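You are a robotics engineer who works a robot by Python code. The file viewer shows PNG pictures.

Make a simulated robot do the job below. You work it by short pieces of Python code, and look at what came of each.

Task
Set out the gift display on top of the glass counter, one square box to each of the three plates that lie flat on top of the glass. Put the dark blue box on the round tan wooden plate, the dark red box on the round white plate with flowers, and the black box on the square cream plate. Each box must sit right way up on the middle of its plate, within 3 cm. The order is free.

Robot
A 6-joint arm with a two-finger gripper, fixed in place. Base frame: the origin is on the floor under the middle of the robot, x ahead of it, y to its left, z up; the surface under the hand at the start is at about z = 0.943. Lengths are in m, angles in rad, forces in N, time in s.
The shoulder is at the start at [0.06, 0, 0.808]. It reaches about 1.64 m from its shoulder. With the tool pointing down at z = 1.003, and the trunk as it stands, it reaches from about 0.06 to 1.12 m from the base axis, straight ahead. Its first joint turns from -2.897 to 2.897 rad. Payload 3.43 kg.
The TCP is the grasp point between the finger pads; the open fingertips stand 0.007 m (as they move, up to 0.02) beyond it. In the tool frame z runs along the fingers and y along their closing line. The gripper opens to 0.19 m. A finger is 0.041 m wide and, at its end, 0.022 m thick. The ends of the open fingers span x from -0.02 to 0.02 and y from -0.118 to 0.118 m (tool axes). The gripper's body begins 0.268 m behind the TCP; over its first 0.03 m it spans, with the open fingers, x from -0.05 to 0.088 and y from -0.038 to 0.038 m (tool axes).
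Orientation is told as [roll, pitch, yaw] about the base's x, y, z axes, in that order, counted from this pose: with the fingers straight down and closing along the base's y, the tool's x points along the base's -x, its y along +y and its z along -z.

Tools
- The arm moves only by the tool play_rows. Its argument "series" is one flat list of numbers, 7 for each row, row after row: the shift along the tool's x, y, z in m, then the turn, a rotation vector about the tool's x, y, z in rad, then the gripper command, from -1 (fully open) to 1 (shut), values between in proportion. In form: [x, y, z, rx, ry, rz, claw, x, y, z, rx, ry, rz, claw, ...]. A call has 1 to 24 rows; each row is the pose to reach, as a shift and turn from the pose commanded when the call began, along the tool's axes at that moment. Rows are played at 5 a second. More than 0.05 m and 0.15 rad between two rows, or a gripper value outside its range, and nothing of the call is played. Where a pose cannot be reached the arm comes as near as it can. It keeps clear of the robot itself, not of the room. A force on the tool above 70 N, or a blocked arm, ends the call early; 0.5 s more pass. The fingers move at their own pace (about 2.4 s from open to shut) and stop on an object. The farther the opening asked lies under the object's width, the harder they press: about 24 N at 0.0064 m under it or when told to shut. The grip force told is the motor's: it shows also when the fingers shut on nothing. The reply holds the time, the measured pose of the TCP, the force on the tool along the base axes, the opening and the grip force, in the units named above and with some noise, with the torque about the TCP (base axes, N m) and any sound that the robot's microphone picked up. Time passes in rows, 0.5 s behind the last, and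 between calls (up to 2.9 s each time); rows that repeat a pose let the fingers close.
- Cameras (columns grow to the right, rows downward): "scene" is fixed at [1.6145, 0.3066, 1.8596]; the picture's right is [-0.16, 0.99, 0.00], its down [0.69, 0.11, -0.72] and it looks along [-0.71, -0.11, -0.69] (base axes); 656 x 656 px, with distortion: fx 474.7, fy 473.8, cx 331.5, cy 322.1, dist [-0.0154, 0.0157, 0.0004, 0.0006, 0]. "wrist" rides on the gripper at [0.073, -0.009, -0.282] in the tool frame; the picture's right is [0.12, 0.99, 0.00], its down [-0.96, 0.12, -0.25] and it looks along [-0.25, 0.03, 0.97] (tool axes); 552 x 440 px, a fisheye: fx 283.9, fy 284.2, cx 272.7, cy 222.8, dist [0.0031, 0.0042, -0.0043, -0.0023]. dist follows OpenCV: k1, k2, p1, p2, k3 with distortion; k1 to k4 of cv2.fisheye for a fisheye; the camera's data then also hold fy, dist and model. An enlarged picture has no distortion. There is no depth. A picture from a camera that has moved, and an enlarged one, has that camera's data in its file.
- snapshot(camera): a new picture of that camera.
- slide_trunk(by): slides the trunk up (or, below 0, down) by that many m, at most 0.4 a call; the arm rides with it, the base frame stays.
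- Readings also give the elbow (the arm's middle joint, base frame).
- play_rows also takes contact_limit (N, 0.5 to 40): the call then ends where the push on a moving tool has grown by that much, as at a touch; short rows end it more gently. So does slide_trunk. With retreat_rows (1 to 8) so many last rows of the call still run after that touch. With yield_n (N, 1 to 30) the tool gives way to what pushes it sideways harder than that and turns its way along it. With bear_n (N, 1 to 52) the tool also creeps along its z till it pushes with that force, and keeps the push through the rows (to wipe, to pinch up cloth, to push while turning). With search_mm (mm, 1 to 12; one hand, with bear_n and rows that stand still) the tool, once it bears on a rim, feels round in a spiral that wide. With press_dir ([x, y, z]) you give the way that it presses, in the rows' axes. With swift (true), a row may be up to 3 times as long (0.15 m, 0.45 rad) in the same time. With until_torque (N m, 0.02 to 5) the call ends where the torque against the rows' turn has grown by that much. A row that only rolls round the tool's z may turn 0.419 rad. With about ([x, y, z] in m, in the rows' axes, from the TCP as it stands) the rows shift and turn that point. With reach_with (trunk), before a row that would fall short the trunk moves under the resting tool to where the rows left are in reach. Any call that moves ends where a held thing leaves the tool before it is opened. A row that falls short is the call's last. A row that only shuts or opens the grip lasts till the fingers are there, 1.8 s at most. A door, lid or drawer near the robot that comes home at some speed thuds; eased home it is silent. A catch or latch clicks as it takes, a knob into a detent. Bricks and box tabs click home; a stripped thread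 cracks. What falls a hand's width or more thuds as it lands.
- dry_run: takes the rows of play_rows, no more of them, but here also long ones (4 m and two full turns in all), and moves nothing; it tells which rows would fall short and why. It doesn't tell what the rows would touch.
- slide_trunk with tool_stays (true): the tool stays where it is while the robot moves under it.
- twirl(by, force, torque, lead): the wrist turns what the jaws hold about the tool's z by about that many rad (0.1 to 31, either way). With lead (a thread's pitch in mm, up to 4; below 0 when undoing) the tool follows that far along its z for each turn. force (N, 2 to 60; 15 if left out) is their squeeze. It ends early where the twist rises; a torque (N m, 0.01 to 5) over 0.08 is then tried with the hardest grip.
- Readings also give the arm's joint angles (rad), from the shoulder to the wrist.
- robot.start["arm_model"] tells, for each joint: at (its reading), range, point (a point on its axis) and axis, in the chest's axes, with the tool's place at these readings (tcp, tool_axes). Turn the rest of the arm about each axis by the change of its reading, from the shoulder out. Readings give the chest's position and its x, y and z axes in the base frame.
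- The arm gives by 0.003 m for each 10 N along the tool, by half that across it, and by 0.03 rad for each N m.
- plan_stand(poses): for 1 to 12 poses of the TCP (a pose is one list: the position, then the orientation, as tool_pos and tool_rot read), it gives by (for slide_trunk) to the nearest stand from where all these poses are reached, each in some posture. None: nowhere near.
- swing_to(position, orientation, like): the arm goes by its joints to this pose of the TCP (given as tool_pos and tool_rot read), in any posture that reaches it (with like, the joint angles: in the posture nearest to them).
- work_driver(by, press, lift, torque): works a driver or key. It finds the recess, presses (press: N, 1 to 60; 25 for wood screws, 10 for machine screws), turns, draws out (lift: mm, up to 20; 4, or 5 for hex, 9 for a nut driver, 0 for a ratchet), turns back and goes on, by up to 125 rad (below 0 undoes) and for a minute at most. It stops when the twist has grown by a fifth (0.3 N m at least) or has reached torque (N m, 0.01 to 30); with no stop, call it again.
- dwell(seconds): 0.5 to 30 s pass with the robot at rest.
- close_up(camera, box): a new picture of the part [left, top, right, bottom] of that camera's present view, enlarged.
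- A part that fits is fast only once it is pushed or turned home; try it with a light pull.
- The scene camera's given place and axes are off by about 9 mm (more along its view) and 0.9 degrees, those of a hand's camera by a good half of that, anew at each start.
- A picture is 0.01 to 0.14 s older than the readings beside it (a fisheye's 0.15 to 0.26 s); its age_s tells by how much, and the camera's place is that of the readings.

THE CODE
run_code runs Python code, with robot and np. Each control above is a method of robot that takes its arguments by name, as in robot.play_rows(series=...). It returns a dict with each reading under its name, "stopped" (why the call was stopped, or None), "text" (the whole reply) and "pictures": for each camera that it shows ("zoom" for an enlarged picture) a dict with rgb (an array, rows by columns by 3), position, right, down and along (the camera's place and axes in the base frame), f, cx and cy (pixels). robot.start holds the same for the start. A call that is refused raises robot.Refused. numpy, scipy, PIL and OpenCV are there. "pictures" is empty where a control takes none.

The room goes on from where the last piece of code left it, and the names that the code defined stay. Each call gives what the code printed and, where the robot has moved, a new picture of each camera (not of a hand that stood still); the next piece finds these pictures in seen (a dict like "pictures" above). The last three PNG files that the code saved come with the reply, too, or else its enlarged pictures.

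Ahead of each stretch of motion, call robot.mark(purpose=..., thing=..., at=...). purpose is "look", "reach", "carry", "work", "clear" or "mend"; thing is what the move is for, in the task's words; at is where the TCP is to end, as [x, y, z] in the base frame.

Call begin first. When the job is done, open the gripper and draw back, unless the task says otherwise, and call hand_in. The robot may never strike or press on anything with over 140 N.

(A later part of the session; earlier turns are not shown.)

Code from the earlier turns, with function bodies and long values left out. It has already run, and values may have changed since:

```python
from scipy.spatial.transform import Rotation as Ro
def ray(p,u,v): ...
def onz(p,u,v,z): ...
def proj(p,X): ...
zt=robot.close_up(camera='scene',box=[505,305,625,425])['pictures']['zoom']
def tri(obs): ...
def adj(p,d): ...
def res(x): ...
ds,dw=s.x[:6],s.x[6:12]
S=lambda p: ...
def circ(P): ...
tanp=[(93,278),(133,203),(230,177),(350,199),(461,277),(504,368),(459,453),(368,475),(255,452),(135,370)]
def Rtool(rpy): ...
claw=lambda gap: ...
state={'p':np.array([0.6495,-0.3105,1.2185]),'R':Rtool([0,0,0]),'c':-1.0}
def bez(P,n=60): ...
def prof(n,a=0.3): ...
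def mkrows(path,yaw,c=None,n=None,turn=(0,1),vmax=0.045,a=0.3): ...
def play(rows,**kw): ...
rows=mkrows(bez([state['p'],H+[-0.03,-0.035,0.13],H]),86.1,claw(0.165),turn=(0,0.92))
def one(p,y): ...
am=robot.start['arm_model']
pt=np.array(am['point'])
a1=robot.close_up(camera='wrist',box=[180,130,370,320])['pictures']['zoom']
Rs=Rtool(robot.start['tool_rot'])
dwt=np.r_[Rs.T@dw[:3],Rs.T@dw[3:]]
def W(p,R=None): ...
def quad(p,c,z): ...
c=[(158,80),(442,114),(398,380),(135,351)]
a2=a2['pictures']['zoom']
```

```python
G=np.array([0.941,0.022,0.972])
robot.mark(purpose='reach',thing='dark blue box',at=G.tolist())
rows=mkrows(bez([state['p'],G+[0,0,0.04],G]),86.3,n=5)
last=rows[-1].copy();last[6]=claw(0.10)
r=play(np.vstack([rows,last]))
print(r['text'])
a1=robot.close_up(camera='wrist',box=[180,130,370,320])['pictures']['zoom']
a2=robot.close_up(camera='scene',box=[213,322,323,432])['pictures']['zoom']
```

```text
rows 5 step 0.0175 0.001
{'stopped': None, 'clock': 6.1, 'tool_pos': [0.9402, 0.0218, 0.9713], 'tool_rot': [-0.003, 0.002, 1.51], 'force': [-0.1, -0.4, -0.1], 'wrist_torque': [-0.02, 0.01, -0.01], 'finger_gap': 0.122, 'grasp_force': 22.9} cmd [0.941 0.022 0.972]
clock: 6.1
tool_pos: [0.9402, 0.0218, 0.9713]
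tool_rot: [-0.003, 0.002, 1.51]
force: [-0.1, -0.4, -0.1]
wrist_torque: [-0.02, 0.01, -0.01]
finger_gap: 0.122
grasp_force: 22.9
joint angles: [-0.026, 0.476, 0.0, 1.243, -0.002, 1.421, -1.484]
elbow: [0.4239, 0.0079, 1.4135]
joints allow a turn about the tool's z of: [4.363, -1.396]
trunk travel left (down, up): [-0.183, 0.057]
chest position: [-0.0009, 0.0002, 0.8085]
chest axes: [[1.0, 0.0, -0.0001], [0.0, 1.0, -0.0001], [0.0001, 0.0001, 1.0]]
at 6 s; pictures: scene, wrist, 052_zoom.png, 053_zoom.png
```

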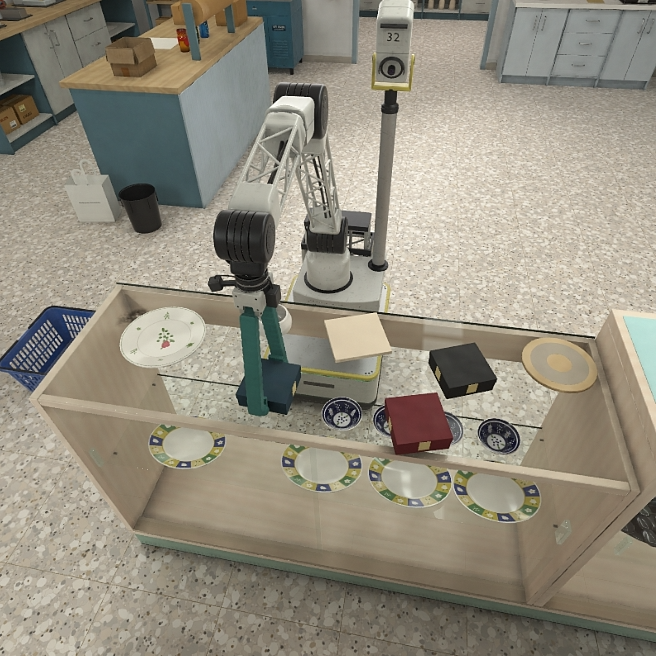

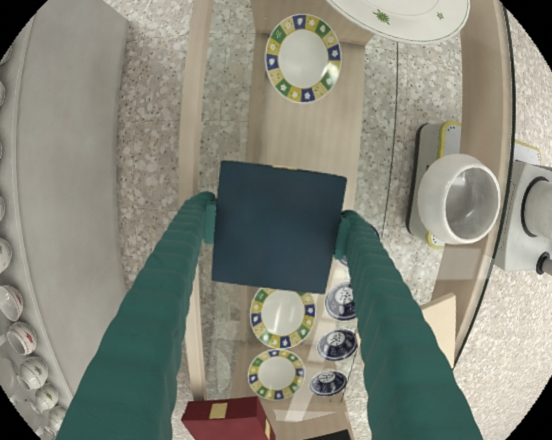

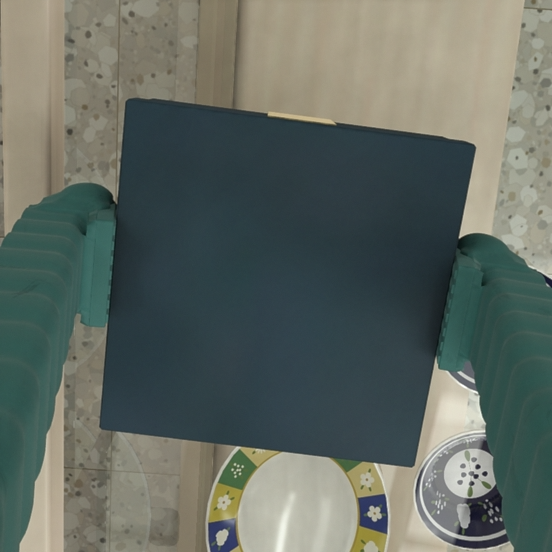

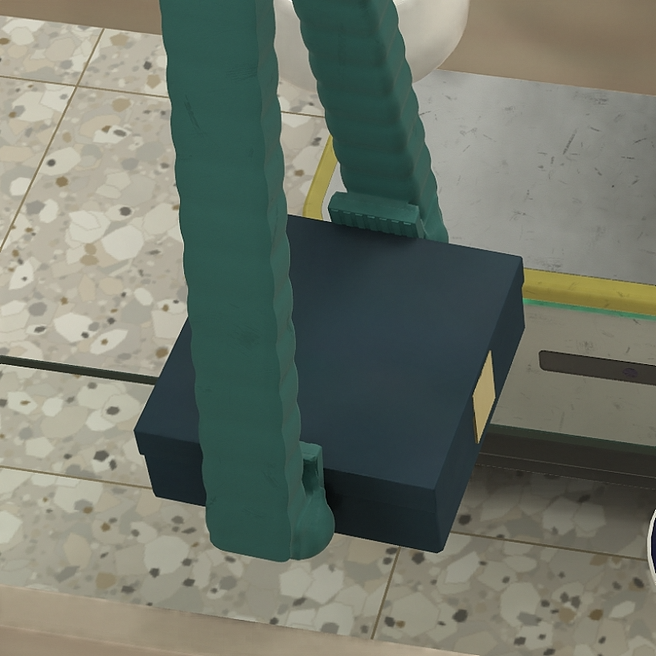

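```python
quad(W(a1),[(125,100),(476,146),(415,467),(99,429)],0.988)
def arc(A,B,z,ra=0.10,rb=0.10,va=0.015,vb=0.0):
    A=np.array(A,float);B=np.array(B,float);u=np.r_[(B-A)[:2],0];u/=np.linalg.norm(u)
    At=np.r_[A[:2],z];Bt=np.r_[B[:2],z]
    P=np.vstack([A,bez([A+[0,0,va],At,At+u*ra],30),bez([Bt-u*rb,Bt,B+[0,0,vb]],30),B])
    keep=np.r_[True,np.linalg.norm(np.diff(P,axis=0),axis=1)>1e-7];return P[keep]
def dry(rows):
    t=robot.dry_run(series=[float(x) for x in rows.ravel()])['text'];print(t);return t.startswith('every row is in reach')
B=np.array([0.746,0.722,1.012])
rows=mkrows(arc(state['p'],B,1.085,ra=0.2,rb=0.16),90,vmax=0.049,a=0.27)
print((state['p']+rows[:,:3]@state['R'].T).round(3))
if dry(rows):
    robot.mark(purpose='carry',thing='dark blue box',at=[0.746,0.722,0.983])
    r=play(rows)
    a1=robot.close_up(camera='wrist',box=[160,110,390,340])['pictures']['zoom']
    a2=robot.close_up(camera='scene',box=[495,280,645,430])['pictures']['zoom']
```

```text
[0.9383 0.022  0.988 ] [0.1207 0.1223 0.1209 0.1225] [176.2  86.4  -3.7 -93.7]
rows 21 step 0.0488 0.004
[[0.941 0.022 0.979]
 [0.941 0.023 0.998]
 [0.938 0.033 1.027]
 [0.93  0.06  1.055]
 [0.919 0.101 1.072]
 [0.906 0.147 1.081]
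 [0.893 0.194 1.085]
 [0.88  0.241 1.085]
 [0.867 0.288 1.085]
 [0.854 0.335 1.085]
 [0.841 0.382 1.085]
 [0.828 0.429 1.085]
 [0.815 0.476 1.085]
 [0.801 0.523 1.085]
 [0.788 0.57  1.085]
 [0.775 0.617 1.083]
 [0.763 0.66  1.075]
 [0.753 0.696 1.06 ]
 [0.748 0.716 1.037]
 [0.746 0.722 1.019]
 [0.746 0.722 1.012]]
every row is in reach
{'stopped': None, 'clock': 10.8, 'tool_pos': [0.7458, 0.7225, 1.0113], 'tool_rot': [-0.003, -0.002, 1.564], 'force': [1.1, 0.5, -1.8], 'wrist_torque': [-0.01, -0.01, 0.0], 'finger_gap': 0.122, 'grasp_force': 24.3} cmd [0.746 0.722 1.012]
at 11 s; pictures: scene, wrist, 057_zoom.png, 058_zoom.png
```

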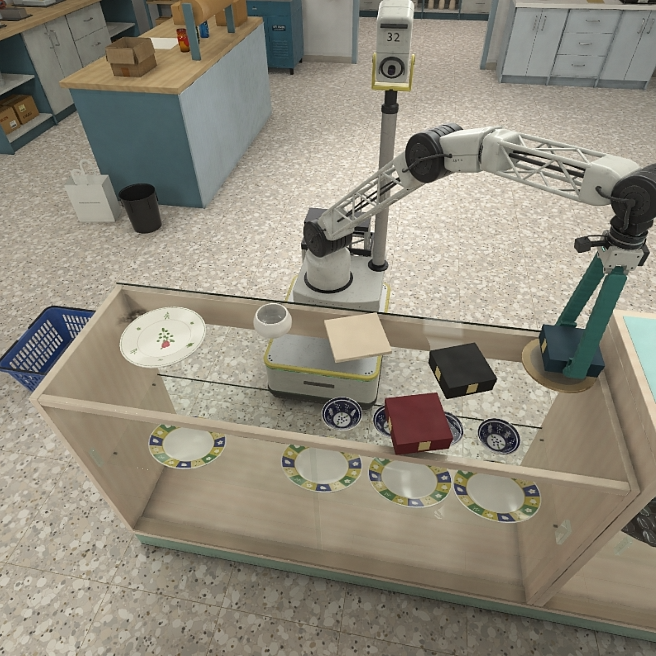

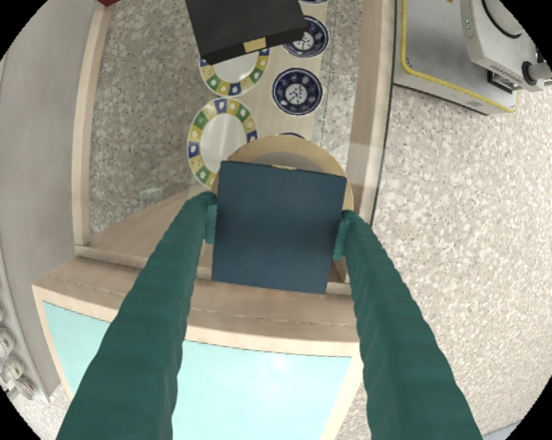

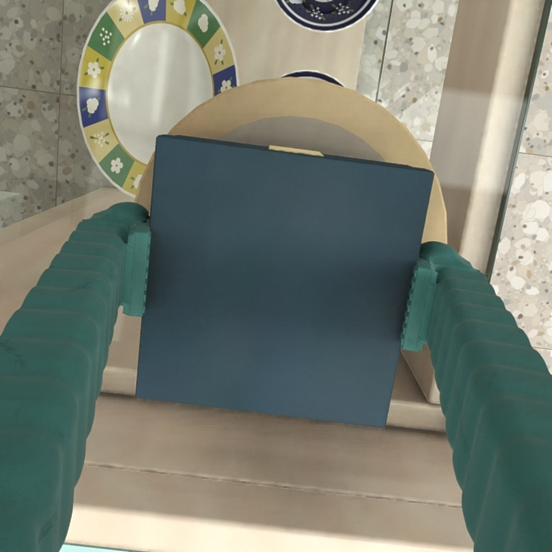

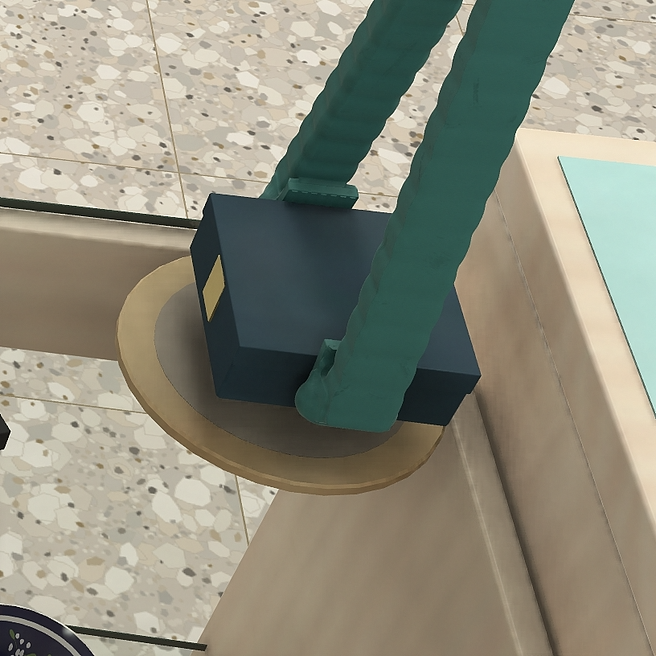

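```python
rim=[(138,196),(172,131),(215,97),(287,77),(350,90),(400,123),(430,163),(446,220)]
for z in(0.952,0.956,0.96):print(z,circ(np.array([onz(W(a1),*q,z) for q in rim])),circ(np.array([onz(S(zt),*q,z) for q in tanp])))
quad(W(a1),[(157,137),(434,172),(386,426),(136,396)],1.028)
P=np.array([onz(S(a2),*q,1.028) for q in[(211,193),(240,347),(481,376)]]);print(P,(P[0]+P[2])/2)
```

```text
0.952 (array([0.7363, 0.7181]), np.float64(0.0892)) (array([0.7454, 0.7271]), np.float64(0.0902))
0.956 (array([0.7365, 0.7173]), np.float64(0.0882)) (array([0.7492, 0.7252]), np.float64(0.0898))
0.96 (array([0.7367, 0.7165]), np.float64(0.0871)) (array([0.753 , 0.7233]), np.float64(0.0894))
[0.7422 0.7256 1.028 ] [0.1197 0.1218 0.1204 0.1214] [179.7  89.7  -0.5 -90.6]
[[0.68979787 0.6743478  1.028     ]
 [0.80947954 0.67234638 1.028     ]
 [0.81036875 0.79398863 1.028     ]] [0.75008331 0.73416822 1.028     ]
at 11 s; pictures: none, as the robot has not moved
```

```python
def lower(xy,zs_,lim=5):
    p0=state['p'];rows=[]
    for i,z in enumerate(zs_):
        f=min(1,(i+1)/2*1.2)
        p=np.r_[p0[:2]+(np.array(xy)-p0[:2])*f,z]
        rows.append(np.r_[(p-p0)@state['R'],0,0,0,state['c']])
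    return play(rows,contact_limit=lim)
Rcmd=state['R'].copy()
robot.mark(purpose='carry',thing='dark blue box',at=[0.741,0.7145,0.98])
r=lower((0.741,0.7145),[1.003,0.994,0.987,0.984,0.981,0.978,0.975,0.973])
print(r['text'])
a2=robot.close_up(camera='scene',box=[505,300,625,420])['pictures']['zoom']
```

```text
{'stopped': "stopped in row 7: the force on the tool changed by as much as was asked; the commanded pose now lies on the row's line, as far along as the tool got", 'clock': 13.2, 'tool_pos': [0.7402, 0.7166, 0.9799], 'tool_rot': [-0.003, 0.0, 1.566], 'force': [-0.7, -0.2, -1.1], 'wrist_torque': [-0.03, -0.04, 0.0], 'finger_gap': 0.122, 'grasp_force': 24.2} cmd [0.7402 0.7166 0.9799]
clock: 13.2
tool_pos: [0.7402, 0.7166, 0.9799]
tool_rot: [-0.003, 0.0, 1.566]
force: [-0.7, -0.2, -1.1]
wrist_torque: [-0.03, -0.04, 0.0]
finger_gap: 0.122
grasp_force: 24.2
joint angles: [-0.812, 0.668, 0.0, 0.873, -0.002, 1.599, -0.756]
elbow: [0.3886, 0.3428, 1.3344]
joints allow a turn about the tool's z of: [3.665, -2.094]
trunk travel left (down, up): [-0.183, 0.057]
chest position: [-0.0009, 0.0005, 0.8084]
chest axes: [[1.0, 0.0, -0.0001], [0.0, 1.0, -0.0004], [0.0001, 0.0004, 1.0]]
stopped in row 7: the force on the tool changed by as much as was asked; the commanded pose now lies on the row's line, as far along as the tool got
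at 13 s; pictures: scene, wrist, 061_zoom.png
```

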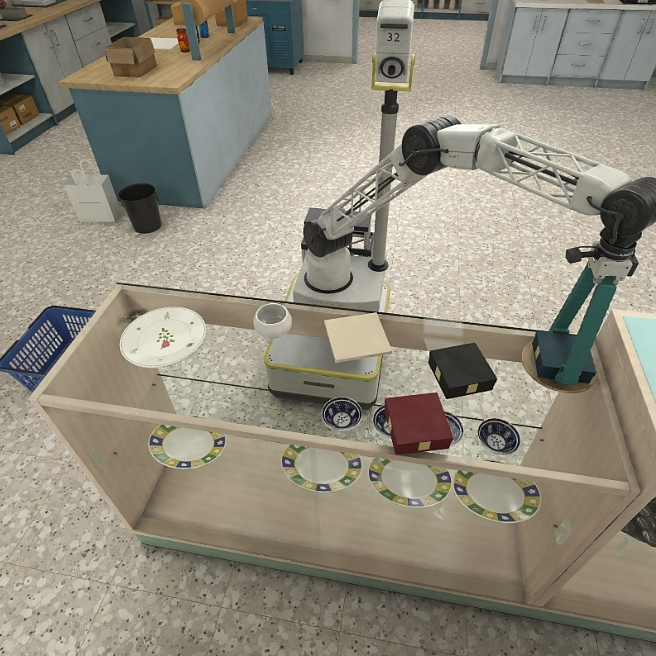

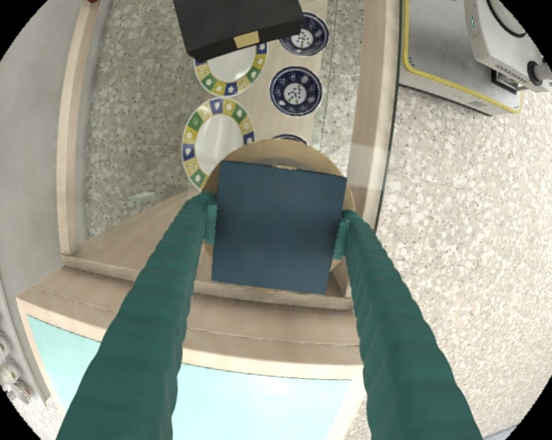

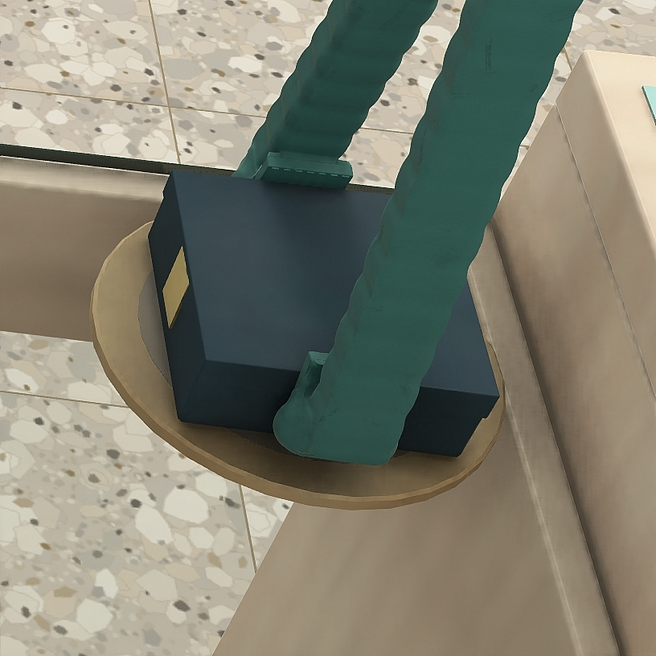

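```python
state['R']=Rcmd;state['p']=np.array([0.741,0.7145,0.980])
robot.mark(purpose='clear',thing='dark blue box',at=[0.741,0.7145,0.98])
r=play([[0,0,0,0,0,0,claw(0.165)]])
B=np.array([0.816,0.4735,1.035])
rows=mkrows(arc(state['p'],B,1.065,ra=0.08,rb=0.09,va=0.03),112.7,turn=(0.2,0.95),a=0.35)
print((state['p']+rows[:,:3]@state['R'].T).round(3))
if r['finger_gap']>0.155 and dry(rows):
    robot.mark(purpose='reach',thing='black box',at=[0.816,0.4735,0.972])
    r=play(rows)
    a1=robot.close_up(camera='wrist',box=[180,130,370,320])['pictures']['zoom']
    a2=robot.close_up(camera='scene',box=[505,300,625,420])['pictures']['zoom']
```

```text
{'stopped': None, 'clock': 14.4, 'tool_pos': [0.7402, 0.7147, 0.9806], 'tool_rot': [-0.002, 0.002, 1.573], 'force': [-0.5, 0.5, 0.5], 'wrist_torque': [-0.01, -0.02, 0.01], 'finger_gap': 0.1654, 'grasp_force': 0.1} cmd [0.741  0.7145 0.98  ]
rows 10 step 0.0436 0.071
[[0.741 0.714 0.99 ]
 [0.741 0.714 1.017]
 [0.746 0.697 1.05 ]
 [0.758 0.658 1.064]
 [0.771 0.617 1.065]
 [0.784 0.575 1.065]
 [0.797 0.534 1.064]
 [0.809 0.497 1.058]
 [0.815 0.476 1.044]
 [0.816 0.474 1.035]]
every row is in reach
{'stopped': None, 'clock': 16.9, 'tool_pos': [0.8158, 0.4723, 1.0353], 'tool_rot': [0.0, -0.001, 1.964], 'force': [0.2, -0.5, 0.5], 'wrist_torque': [0.0, 0.04, -0.01], 'finger_gap': 0.1654, 'grasp_force': 0.1} cmd [0.816  0.4735 1.035 ]
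at 17 s; pictures: scene, wrist, 066_zoom.png, 067_zoom.png
```

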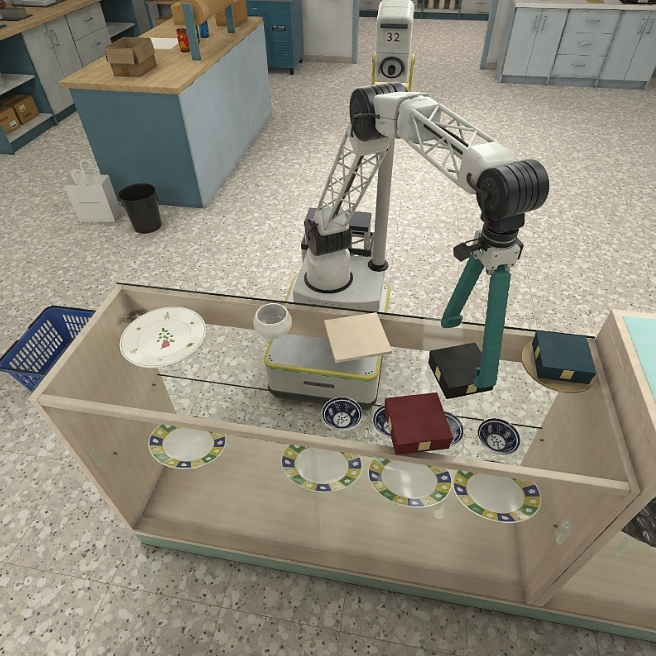

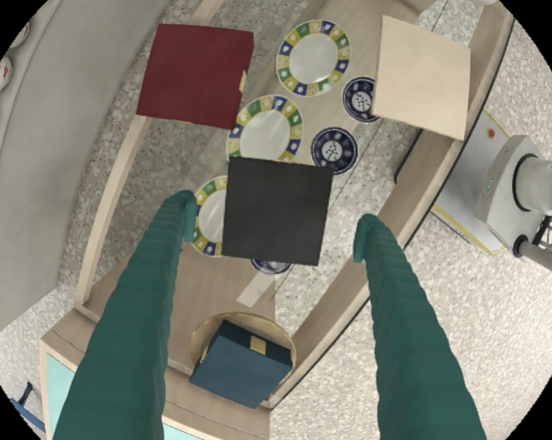

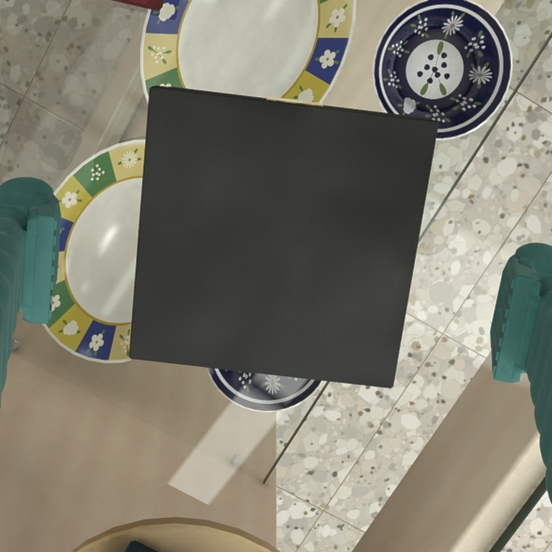

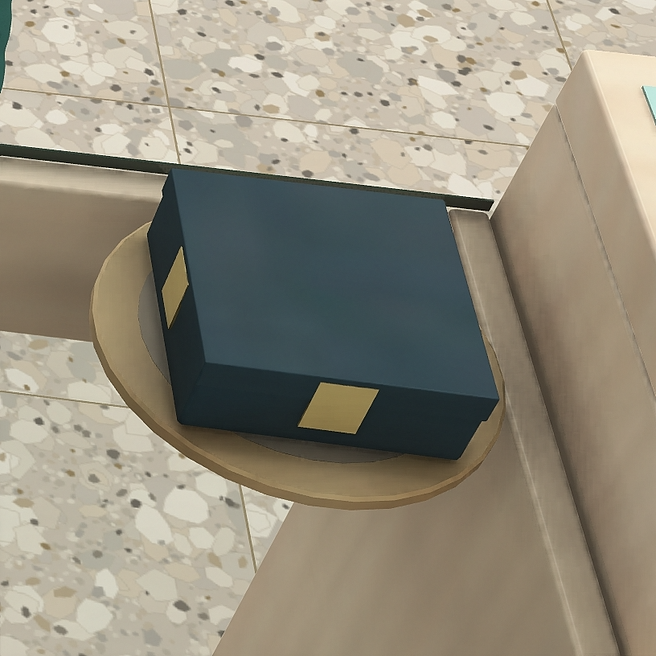

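```python
K=quad(W(a1),[(150,87),(437,122),(392,388),(129,358)],0.988)
wv=seen['wrist']
quad(W(wv),[(383,15),(470,48),(465,139),(372,114)],0.9545)
quad(W(wv),[(159,24),(254,32),(234,129),(137,114)],0.988)
quad(S(a2),[(173,170),(444,200),(499,400),(205,362)],0.996)
```

```text
[0.8137 0.4685 0.988 ] [0.1216 0.1215 0.1217 0.1216] [-157.3  112.8   22.8  -67.3]
[0.7234 0.1972 0.9545] [0.1503 0.1494 0.1542 0.1512] [-158.1  112.2   22.6  -69.2]
[0.9837 0.366  0.988 ] [0.1233 0.122  0.1259 0.1212] [-162.6  108.9   17.   -72.3]
[0.7445 0.7276 0.996 ] [0.1212 0.1222 0.1217 0.1206] [ 89.8  -0.9 -91.  178.9]
at 17 s; pictures: none, as the robot has not moved
```

```python
G=np.array([0.8157,0.469,0.972])
robot.mark(purpose='reach',thing='black box',at=G.tolist())
rows=mkrows(bez([state['p'],G+[0,0,0.04],G]),112.7,n=5)
last=rows[-1].copy();last[6]=claw(0.10)
r=play(np.vstack([rows,last]))
a1=robot.close_up(camera='wrist',box=[180,130,370,320])['pictures']['zoom']
```

```text
rows 5 step 0.0162 0.0
{'stopped': None, 'clock': 19.6, 'tool_pos': [0.8166, 0.4684, 0.9715], 'tool_rot': [0.0, 0.001, 1.964], 'force': [0.3, -0.2, 0.8], 'wrist_torque': [0.02, 0.01, 0.01], 'finger_gap': 0.1218, 'grasp_force': 23.5} cmd [0.8157 0.469  0.972 ]
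at 20 s; pictures: scene, wrist, 070_zoom.png
```

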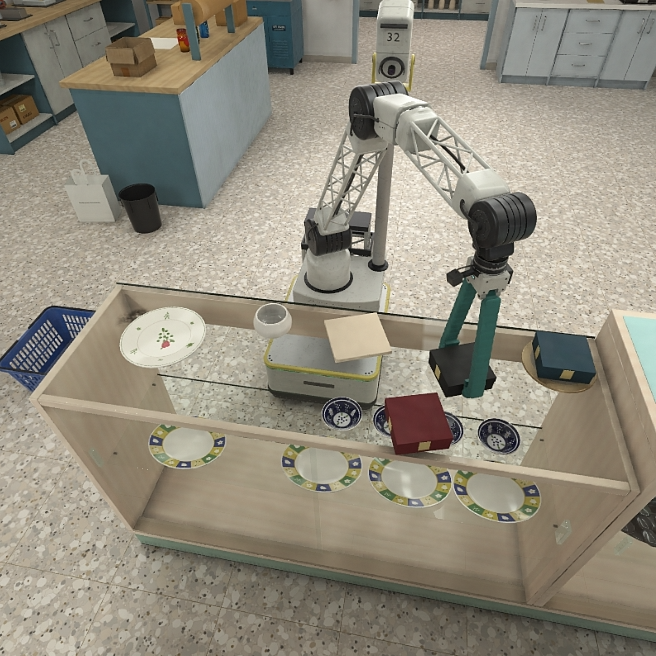

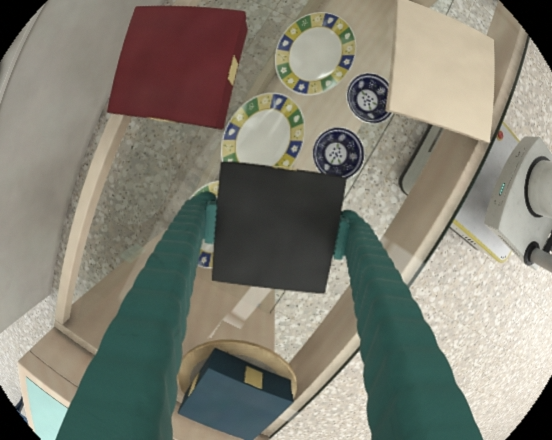

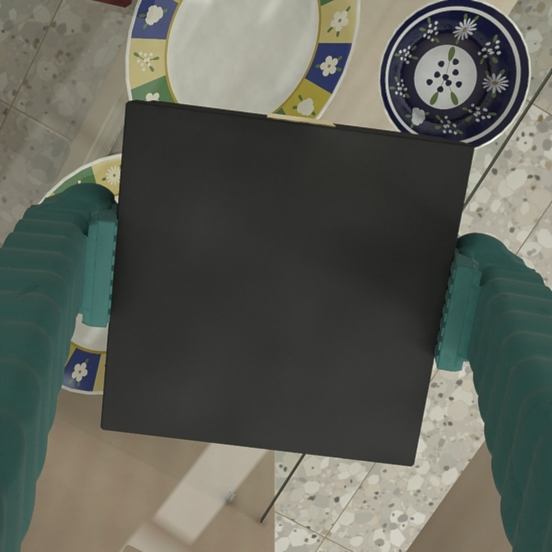

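```python
B=np.array([0.726,0.200,1.003])
rows=mkrows(arc(state['p'],B,1.045,ra=0.12,rb=0.12,va=0.02),111.5,a=0.35)
if dry(rows):
    robot.mark(purpose='carry',thing='black box',at=[0.726,0.200,0.982])
    r=play(rows)
    a1=robot.close_up(camera='wrist',box=[160,110,390,340])['pictures']['zoom']
    a2=robot.close_up(camera='scene',box=[303,273,413,383])['pictures']['zoom']
```

```text
rows 11 step 0.0422 0.003
every row is in reach
{'stopped': None, 'clock': 22.3, 'tool_pos': [0.7271, 0.2008, 1.0042], 'tool_rot': [-0.003, 0.004, 1.948], 'force': [-0.2, 0.2, -1.0], 'wrist_torque': [-0.02, 0.0, 0.0], 'finger_gap': 0.1218, 'grasp_force': 23.5} cmd [0.726 0.2   1.003]
at 22 s; pictures: scene, wrist, 074_zoom.png, 075_zoom.png
```

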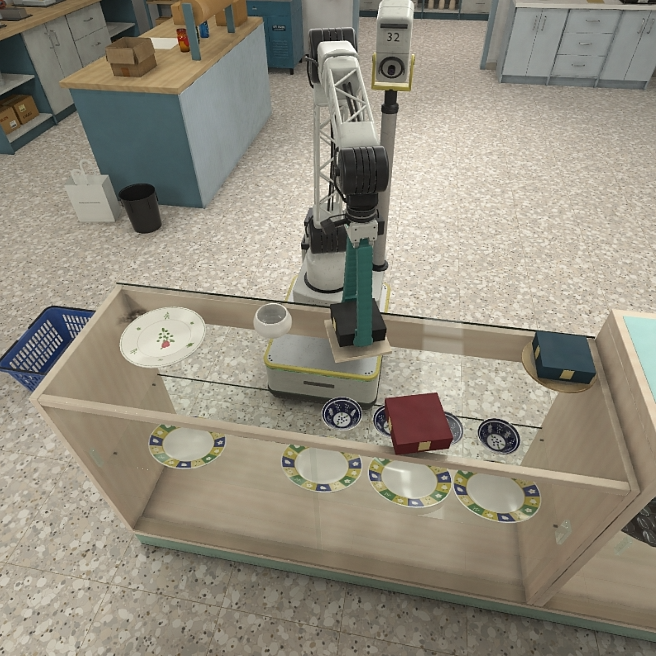

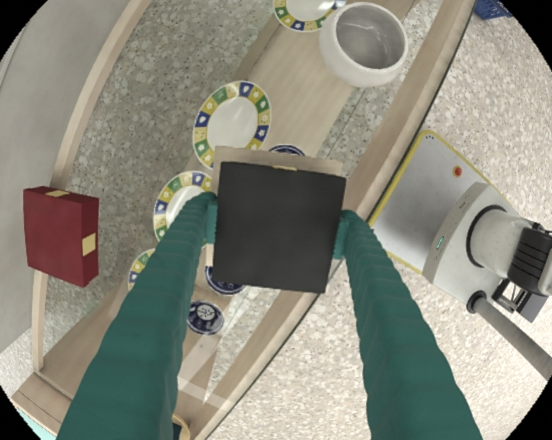

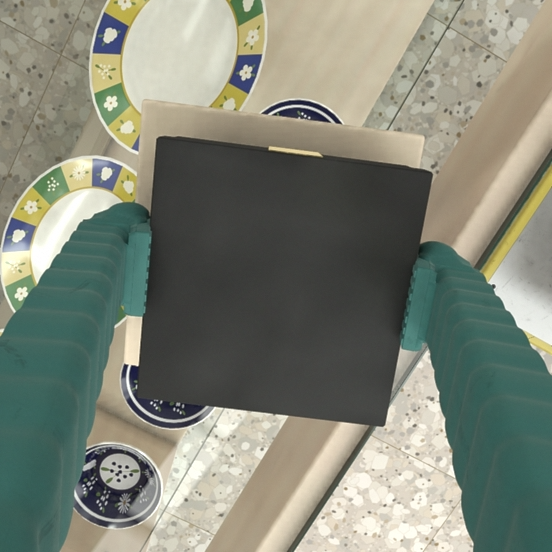

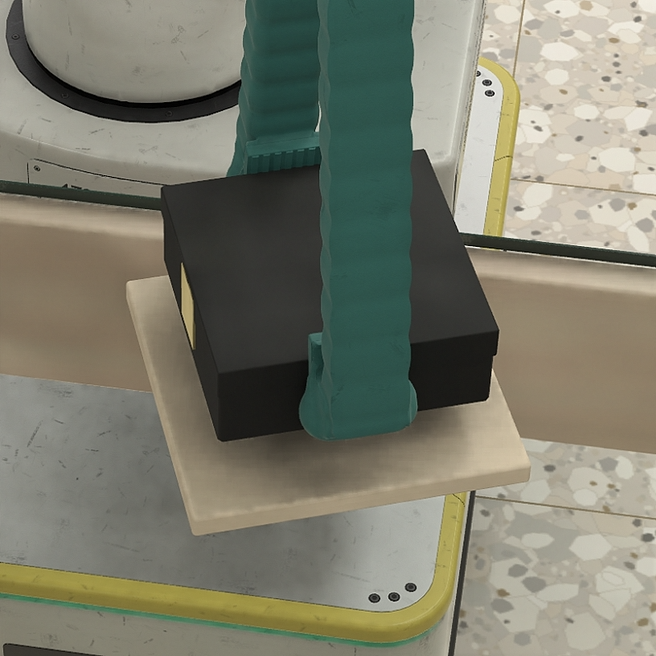

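```python
P=np.array([onz(W(a1),*q,0.9545) for q in[(143,99),(424,135),(123,365)]]);pc=(P[1]+P[2])/2;print(pc,np.linalg.norm(P[1:]-P[0],axis=1))
bc=quad(W(a1),[(157,138),(432,172),(385,425),(138,396)],1.020)
b2=quad(S(a2),[(161,185),(425,149),(499,330),(219,373)],1.020)
d1=(pc-bc)[:2];d2=np.array([0.7312,0.2103])-b2[:2];print(d1,d2)
xy=state['p'][:2]+(d1+d2)/2
if np.linalg.norm(d1)<0.01 and np.linalg.norm(d2)<0.01:
    Rcmd=state['R'].copy()
    robot.mark(purpose='carry',thing='black box',at=[float(xy[0]),float(xy[1]),0.982])
    r=lower(xy,[0.996,0.989,0.985,0.982,0.979,0.976,0.974])
    a2=robot.close_up(camera='scene',box=[303,273,413,383])['pictures']['zoom']
```

```text
[0.72898825 0.20095361 0.9545    ] [0.14968482 0.15116623]
[0.7231 0.1991 1.02  ] [0.1191 0.1211 0.1188 0.1207] [-158.4  111.5   21.4  -68.4]
[0.7256 0.2093 1.02  ] [0.1218 0.1188 0.1214 0.1201] [ 110.6   21.2  -68.8 -158.5]
[0.00591997 0.00187521] [0.00555608 0.00096623]
{'stopped': "stopped in row 5: the force on the tool changed by as much as was asked; the commanded pose now lies on the row's line, as far along as the tool got", 'clock': 24.1, 'tool_pos': [0.7325, 0.2028, 0.9854], 'tool_rot': [-0.001, 0.004, 1.948], 'force': [-0.1, 0.6, -1.0], 'wrist_torque': [0.01, 0.0, 0.02], 'finger_gap': 0.1218, 'grasp_force': 24.0} cmd [0.7325 0.2028 0.9854]
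at 24 s; pictures: scene, wrist, 078_zoom.png
```

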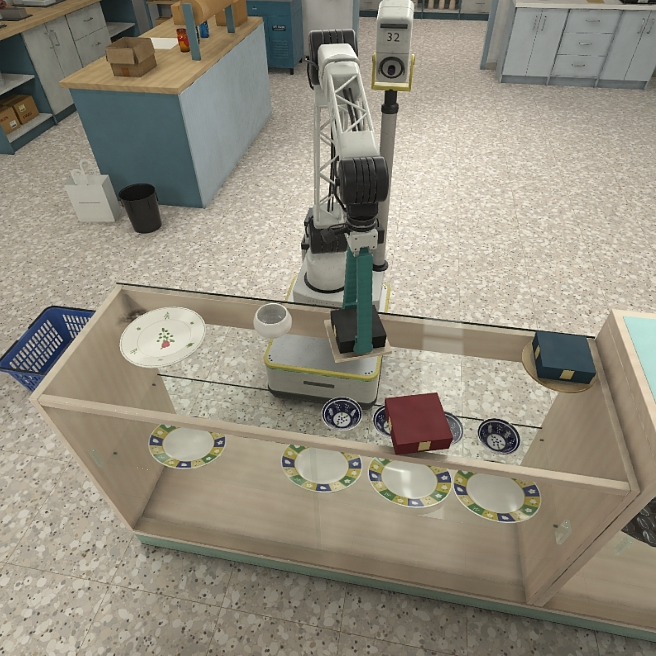

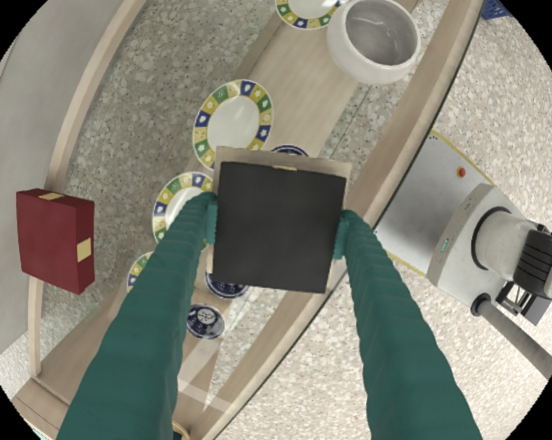

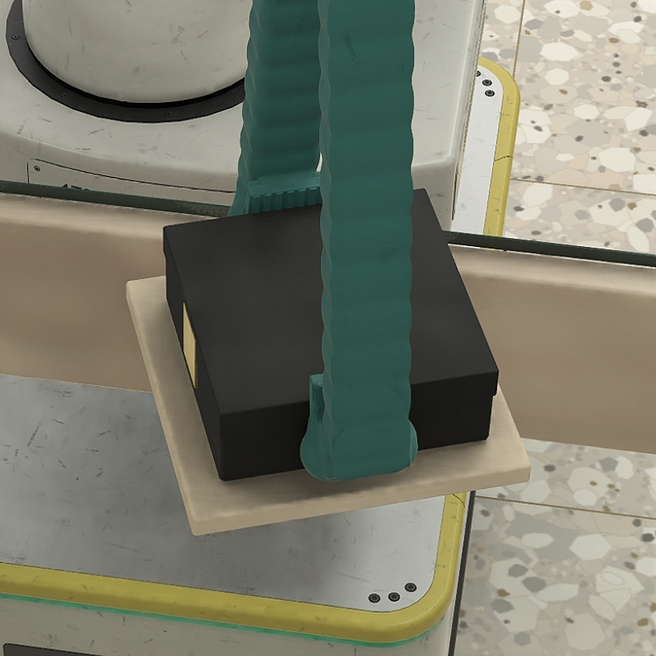

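```python
state['R']=Rcmd;state['p']=np.r_[xy,0.9845]
robot.mark(purpose='clear',thing='black box',at=state['p'].tolist())
r=play([[0,0,0,0,0,0,claw(0.165)]])
B=np.array([0.988,0.369,1.03])
rows=mkrows(arc(state['p'],B,1.065,ra=0.08,rb=0.09,va=0.04),107.1,turn=(0.2,0.95),a=0.35)
print((state['p']+rows[:,:3]@state['R'].T).round(3))
if r['finger_gap']>0.155 and dry(rows):
    robot.mark(purpose='reach',thing='dark red box',at=[0.988,0.369,0.972])
    r=play(rows)
    a1=robot.close_up(camera='wrist',box=[180,130,370,320])['pictures']['zoom']
    a2=robot.close_up(camera='scene',box=[303,273,413,383])['pictures']['zoom']
```

```text
{'stopped': None, 'clock': 25.2, 'tool_pos': [0.7328, 0.2025, 0.985], 'tool_rot': [-0.001, 0.002, 1.948], 'force': [0.6, 0.0, -0.1], 'wrist_torque': [-0.01, -0.02, -0.01], 'finger_gap': 0.165, 'grasp_force': 0.1} cmd [0.7317 0.2014 0.9845]
rows 12 step 0.0426 0.011
[[0.732 0.201 0.992]
 [0.732 0.201 1.015]
 [0.739 0.206 1.047]
 [0.77  0.226 1.063]
 [0.806 0.25  1.065]
 [0.841 0.273 1.065]
 [0.877 0.296 1.065]
 [0.913 0.32  1.065]
 [0.947 0.342 1.063]
 [0.974 0.36  1.054]
 [0.987 0.368 1.038]
 [0.988 0.369 1.03 ]]
every row is in reach
{'stopped': None, 'clock': 28.1, 'tool_pos': [0.9879, 0.3708, 1.0296], 'tool_rot': [0.004, 0.002, 1.865], 'force': [-0.6, -0.8, 0.4], 'wrist_torque': [0.01, -0.05, 0.0], 'finger_gap': 0.165, 'grasp_force': 0.0} cmd [0.988 0.369 1.03 ]
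at 28 s; pictures: scene, wrist, 083_zoom.png, 084_zoom.png
```

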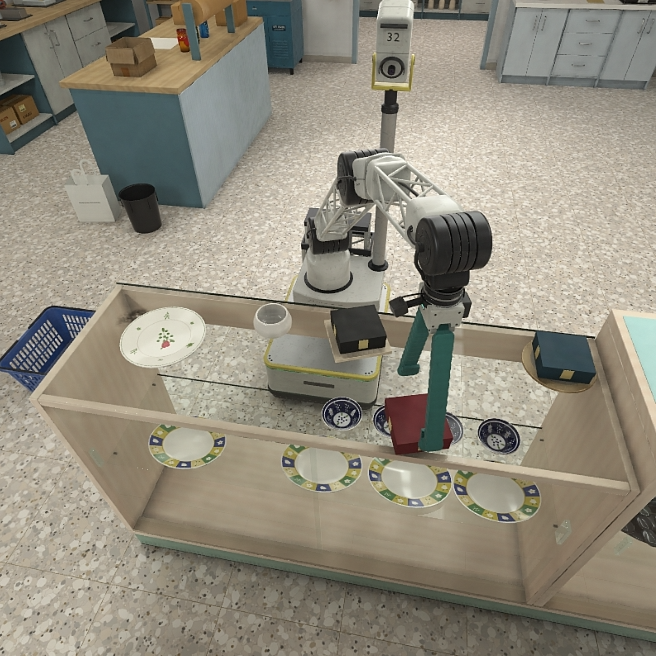

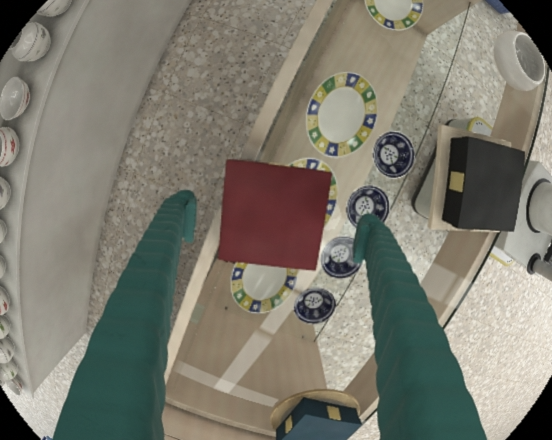

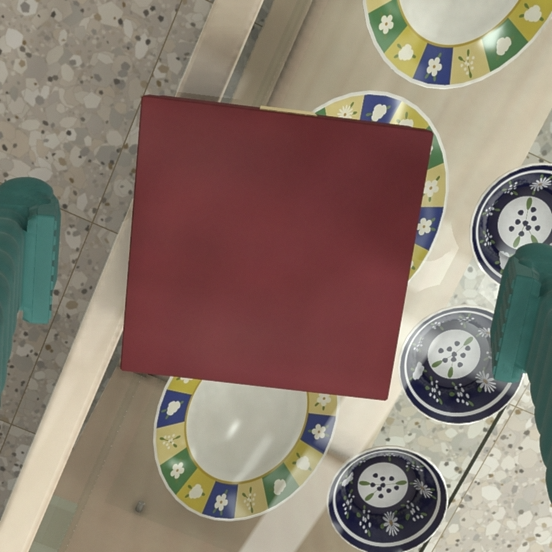

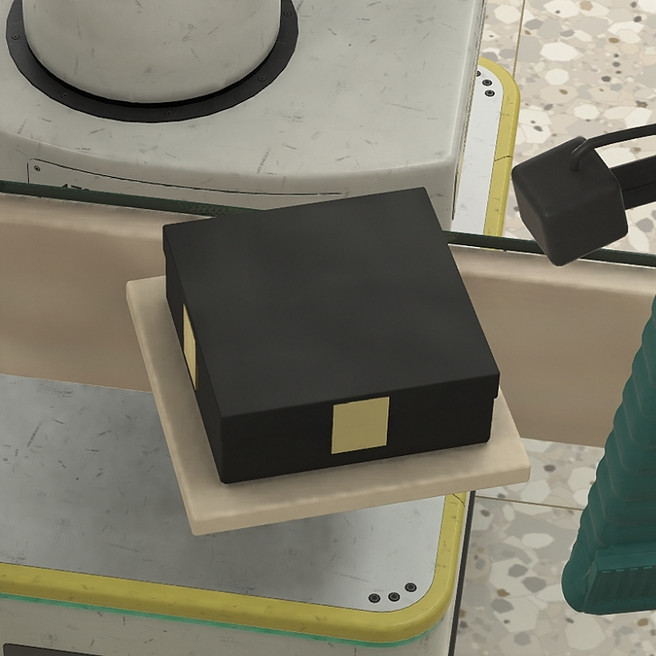

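```python
K=quad(W(a1),[(141,97),(433,132),(388,400),(120,370)],0.988)
G=np.r_[K[:2]+0.0025*np.array([np.cos(0.3),np.sin(0.3)]),0.972];print(G)
if np.linalg.norm(G[:2]-state['p'][:2])<0.01:
    robot.mark(purpose='reach',thing='dark red box',at=G.tolist())
    rows=mkrows(bez([state['p'],G+[0,0,0.04],G]),107.1,n=5)
    last=rows[-1].copy();last[6]=claw(0.10)
    r=play(np.vstack([rows,last]))
    a1=robot.close_up(camera='wrist',box=[180,130,370,320])['pictures']['zoom']
```

```text
[0.986  0.3713 0.988 ] [0.1224 0.1217 0.1228 0.1215] [-162.8  107.2   17.1  -72.9]
[0.98841715 0.37201875 0.972     ]
rows 5 step 0.0149 0.0
{'stopped': None, 'clock': 30.8, 'tool_pos': [0.989, 0.3733, 0.9726], 'tool_rot': [0.002, 0.002, 1.865], 'force': [-0.8, 0.5, 0.5], 'wrist_torque': [-0.04, -0.01, -0.03], 'finger_gap': 0.1217, 'grasp_force': 23.8} cmd [0.9884 0.372  0.972 ]
at 31 s; pictures: scene, wrist, 087_zoom.png
```

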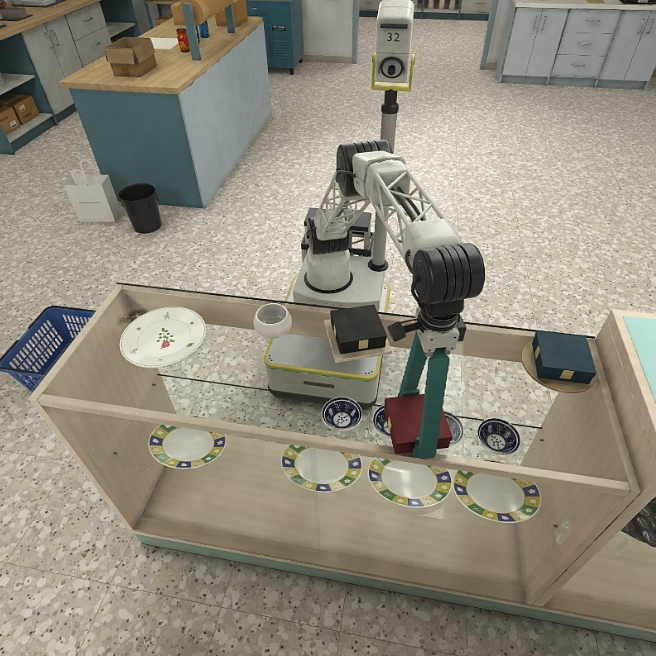

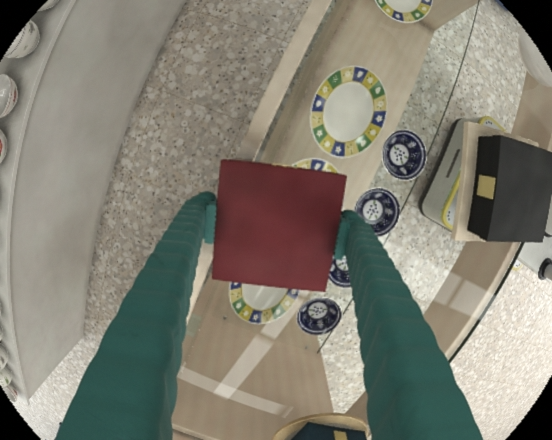

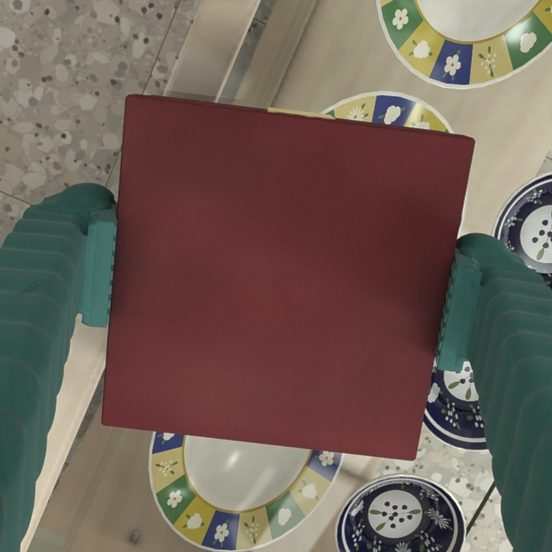

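```python
B=np.array([0.821,-0.302,1.008])
rows=mkrows(arc(state['p'],B,1.08,ra=0.2,rb=0.16),90,turn=(0.1,0.9),vmax=0.049,a=0.27)
if dry(rows):
    robot.mark(purpose='carry',thing='dark red box',at=[0.821,-0.302,0.982])
    r=play(rows)
    a1=robot.close_up(camera='wrist',box=[160,100,400,340])['pictures']['zoom']
    a2=robot.close_up(camera='scene',box=[98,272,218,392])['pictures']['zoom']
```

```text
rows 20 step 0.049 0.023
every row is in reach
{'stopped': None, 'clock': 35.2, 'tool_pos': [0.8225, -0.3015, 1.0068], 'tool_rot': [0.0, 0.0, 1.572], 'force': [-0.2, -0.5, -1.8], 'wrist_torque': [-0.01, 0.04, -0.01], 'finger_gap': 0.1214, 'grasp_force': 23.8} cmd [ 0.821 -0.302  1.008]
at 35 s; pictures: scene, wrist, 091_zoom.png, 092_zoom.png
```

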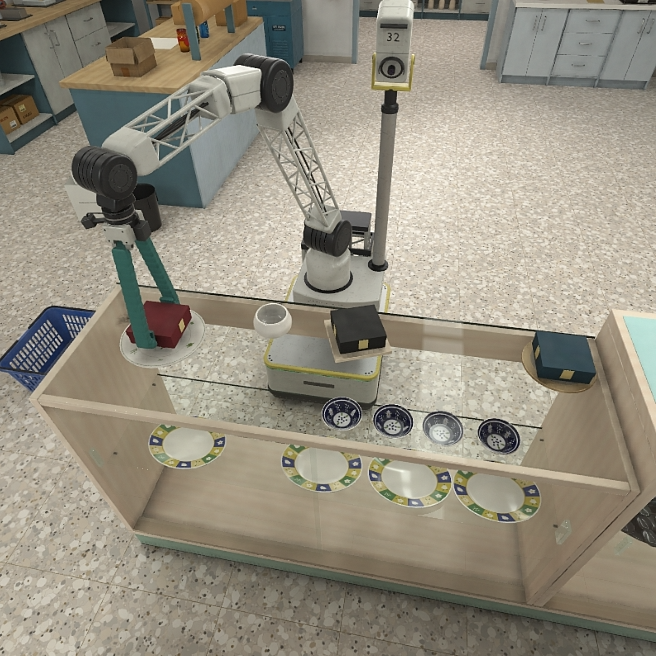

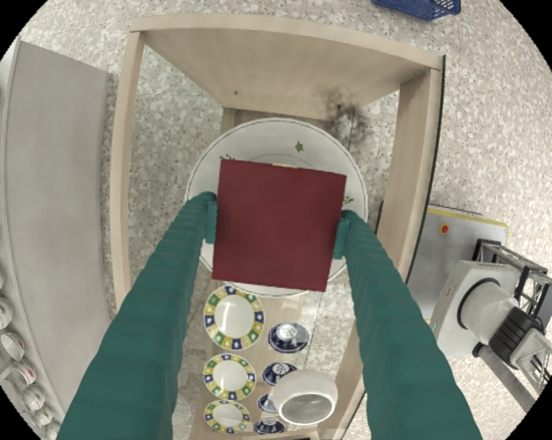

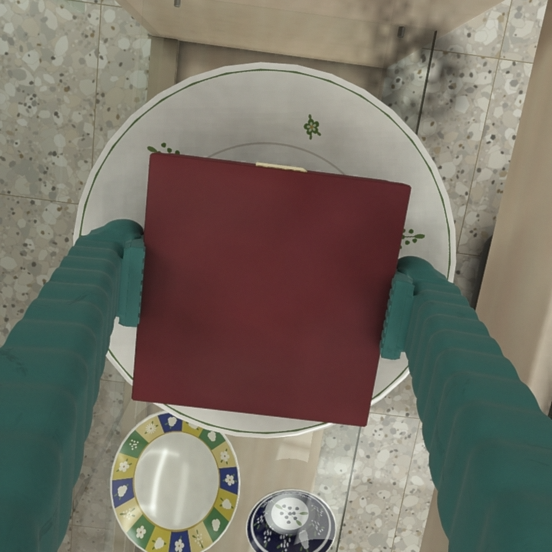

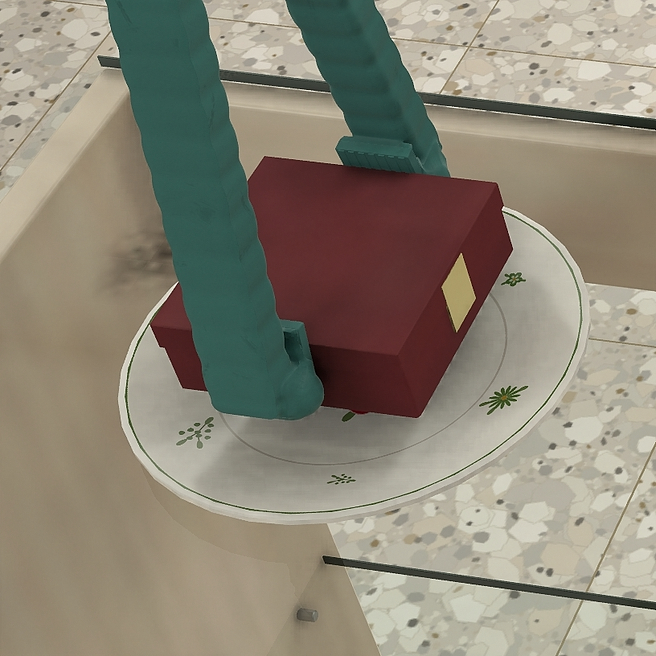

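```python
rim=[(75,225),(98,157),(160,94),(265,62),(360,85),(425,150),(456,240),(406,375),(270,437),(200,428),(110,360)]
pc,rad=circ(np.array([onz(W(a1),*q,0.96) for q in rim]));print(pc,rad)
bc=quad(W(a1),[(150,154),(411,187),(365,426),(132,398)],1.023)
d1=pc-bc[:2];print(d1)
xy=state['p'][:2]+d1
if np.linalg.norm(d1)<0.012:
    Rcmd=state['R'].copy()
    robot.mark(purpose='carry',thing='dark red box',at=[float(xy[0]),float(xy[1]),0.982])
    r=lower(xy,[1.000,0.992,0.987,0.984,0.981,0.978,0.975,0.972])
    a2=robot.close_up(camera='scene',box=[98,272,218,392])['pictures']['zoom']
```

```text
[ 0.8173 -0.3048] 0.1124
[ 0.817  -0.3023  1.023 ] [0.1205 0.122  0.1196 0.1216] [179.9  89.7  -0.3 -89.9]
[ 0.00026426 -0.00251544]
{'stopped': "stopped in row 5: the force on the tool changed by as much as was asked; the commanded pose now lies on the row's line, as far along as the tool got", 'clock': 36.9, 'tool_pos': [0.8212, -0.3042, 0.9883], 'tool_rot': [0.002, -0.002, 1.572], 'force': [-0.4, 0.4, 2.4], 'wrist_torque': [-0.03, 0.08, 0.01], 'finger_gap': 0.1214, 'grasp_force': 24.1} cmd [ 0.8212 -0.3042  0.9883]
at 37 s; pictures: scene, wrist, 095_zoom.png
```

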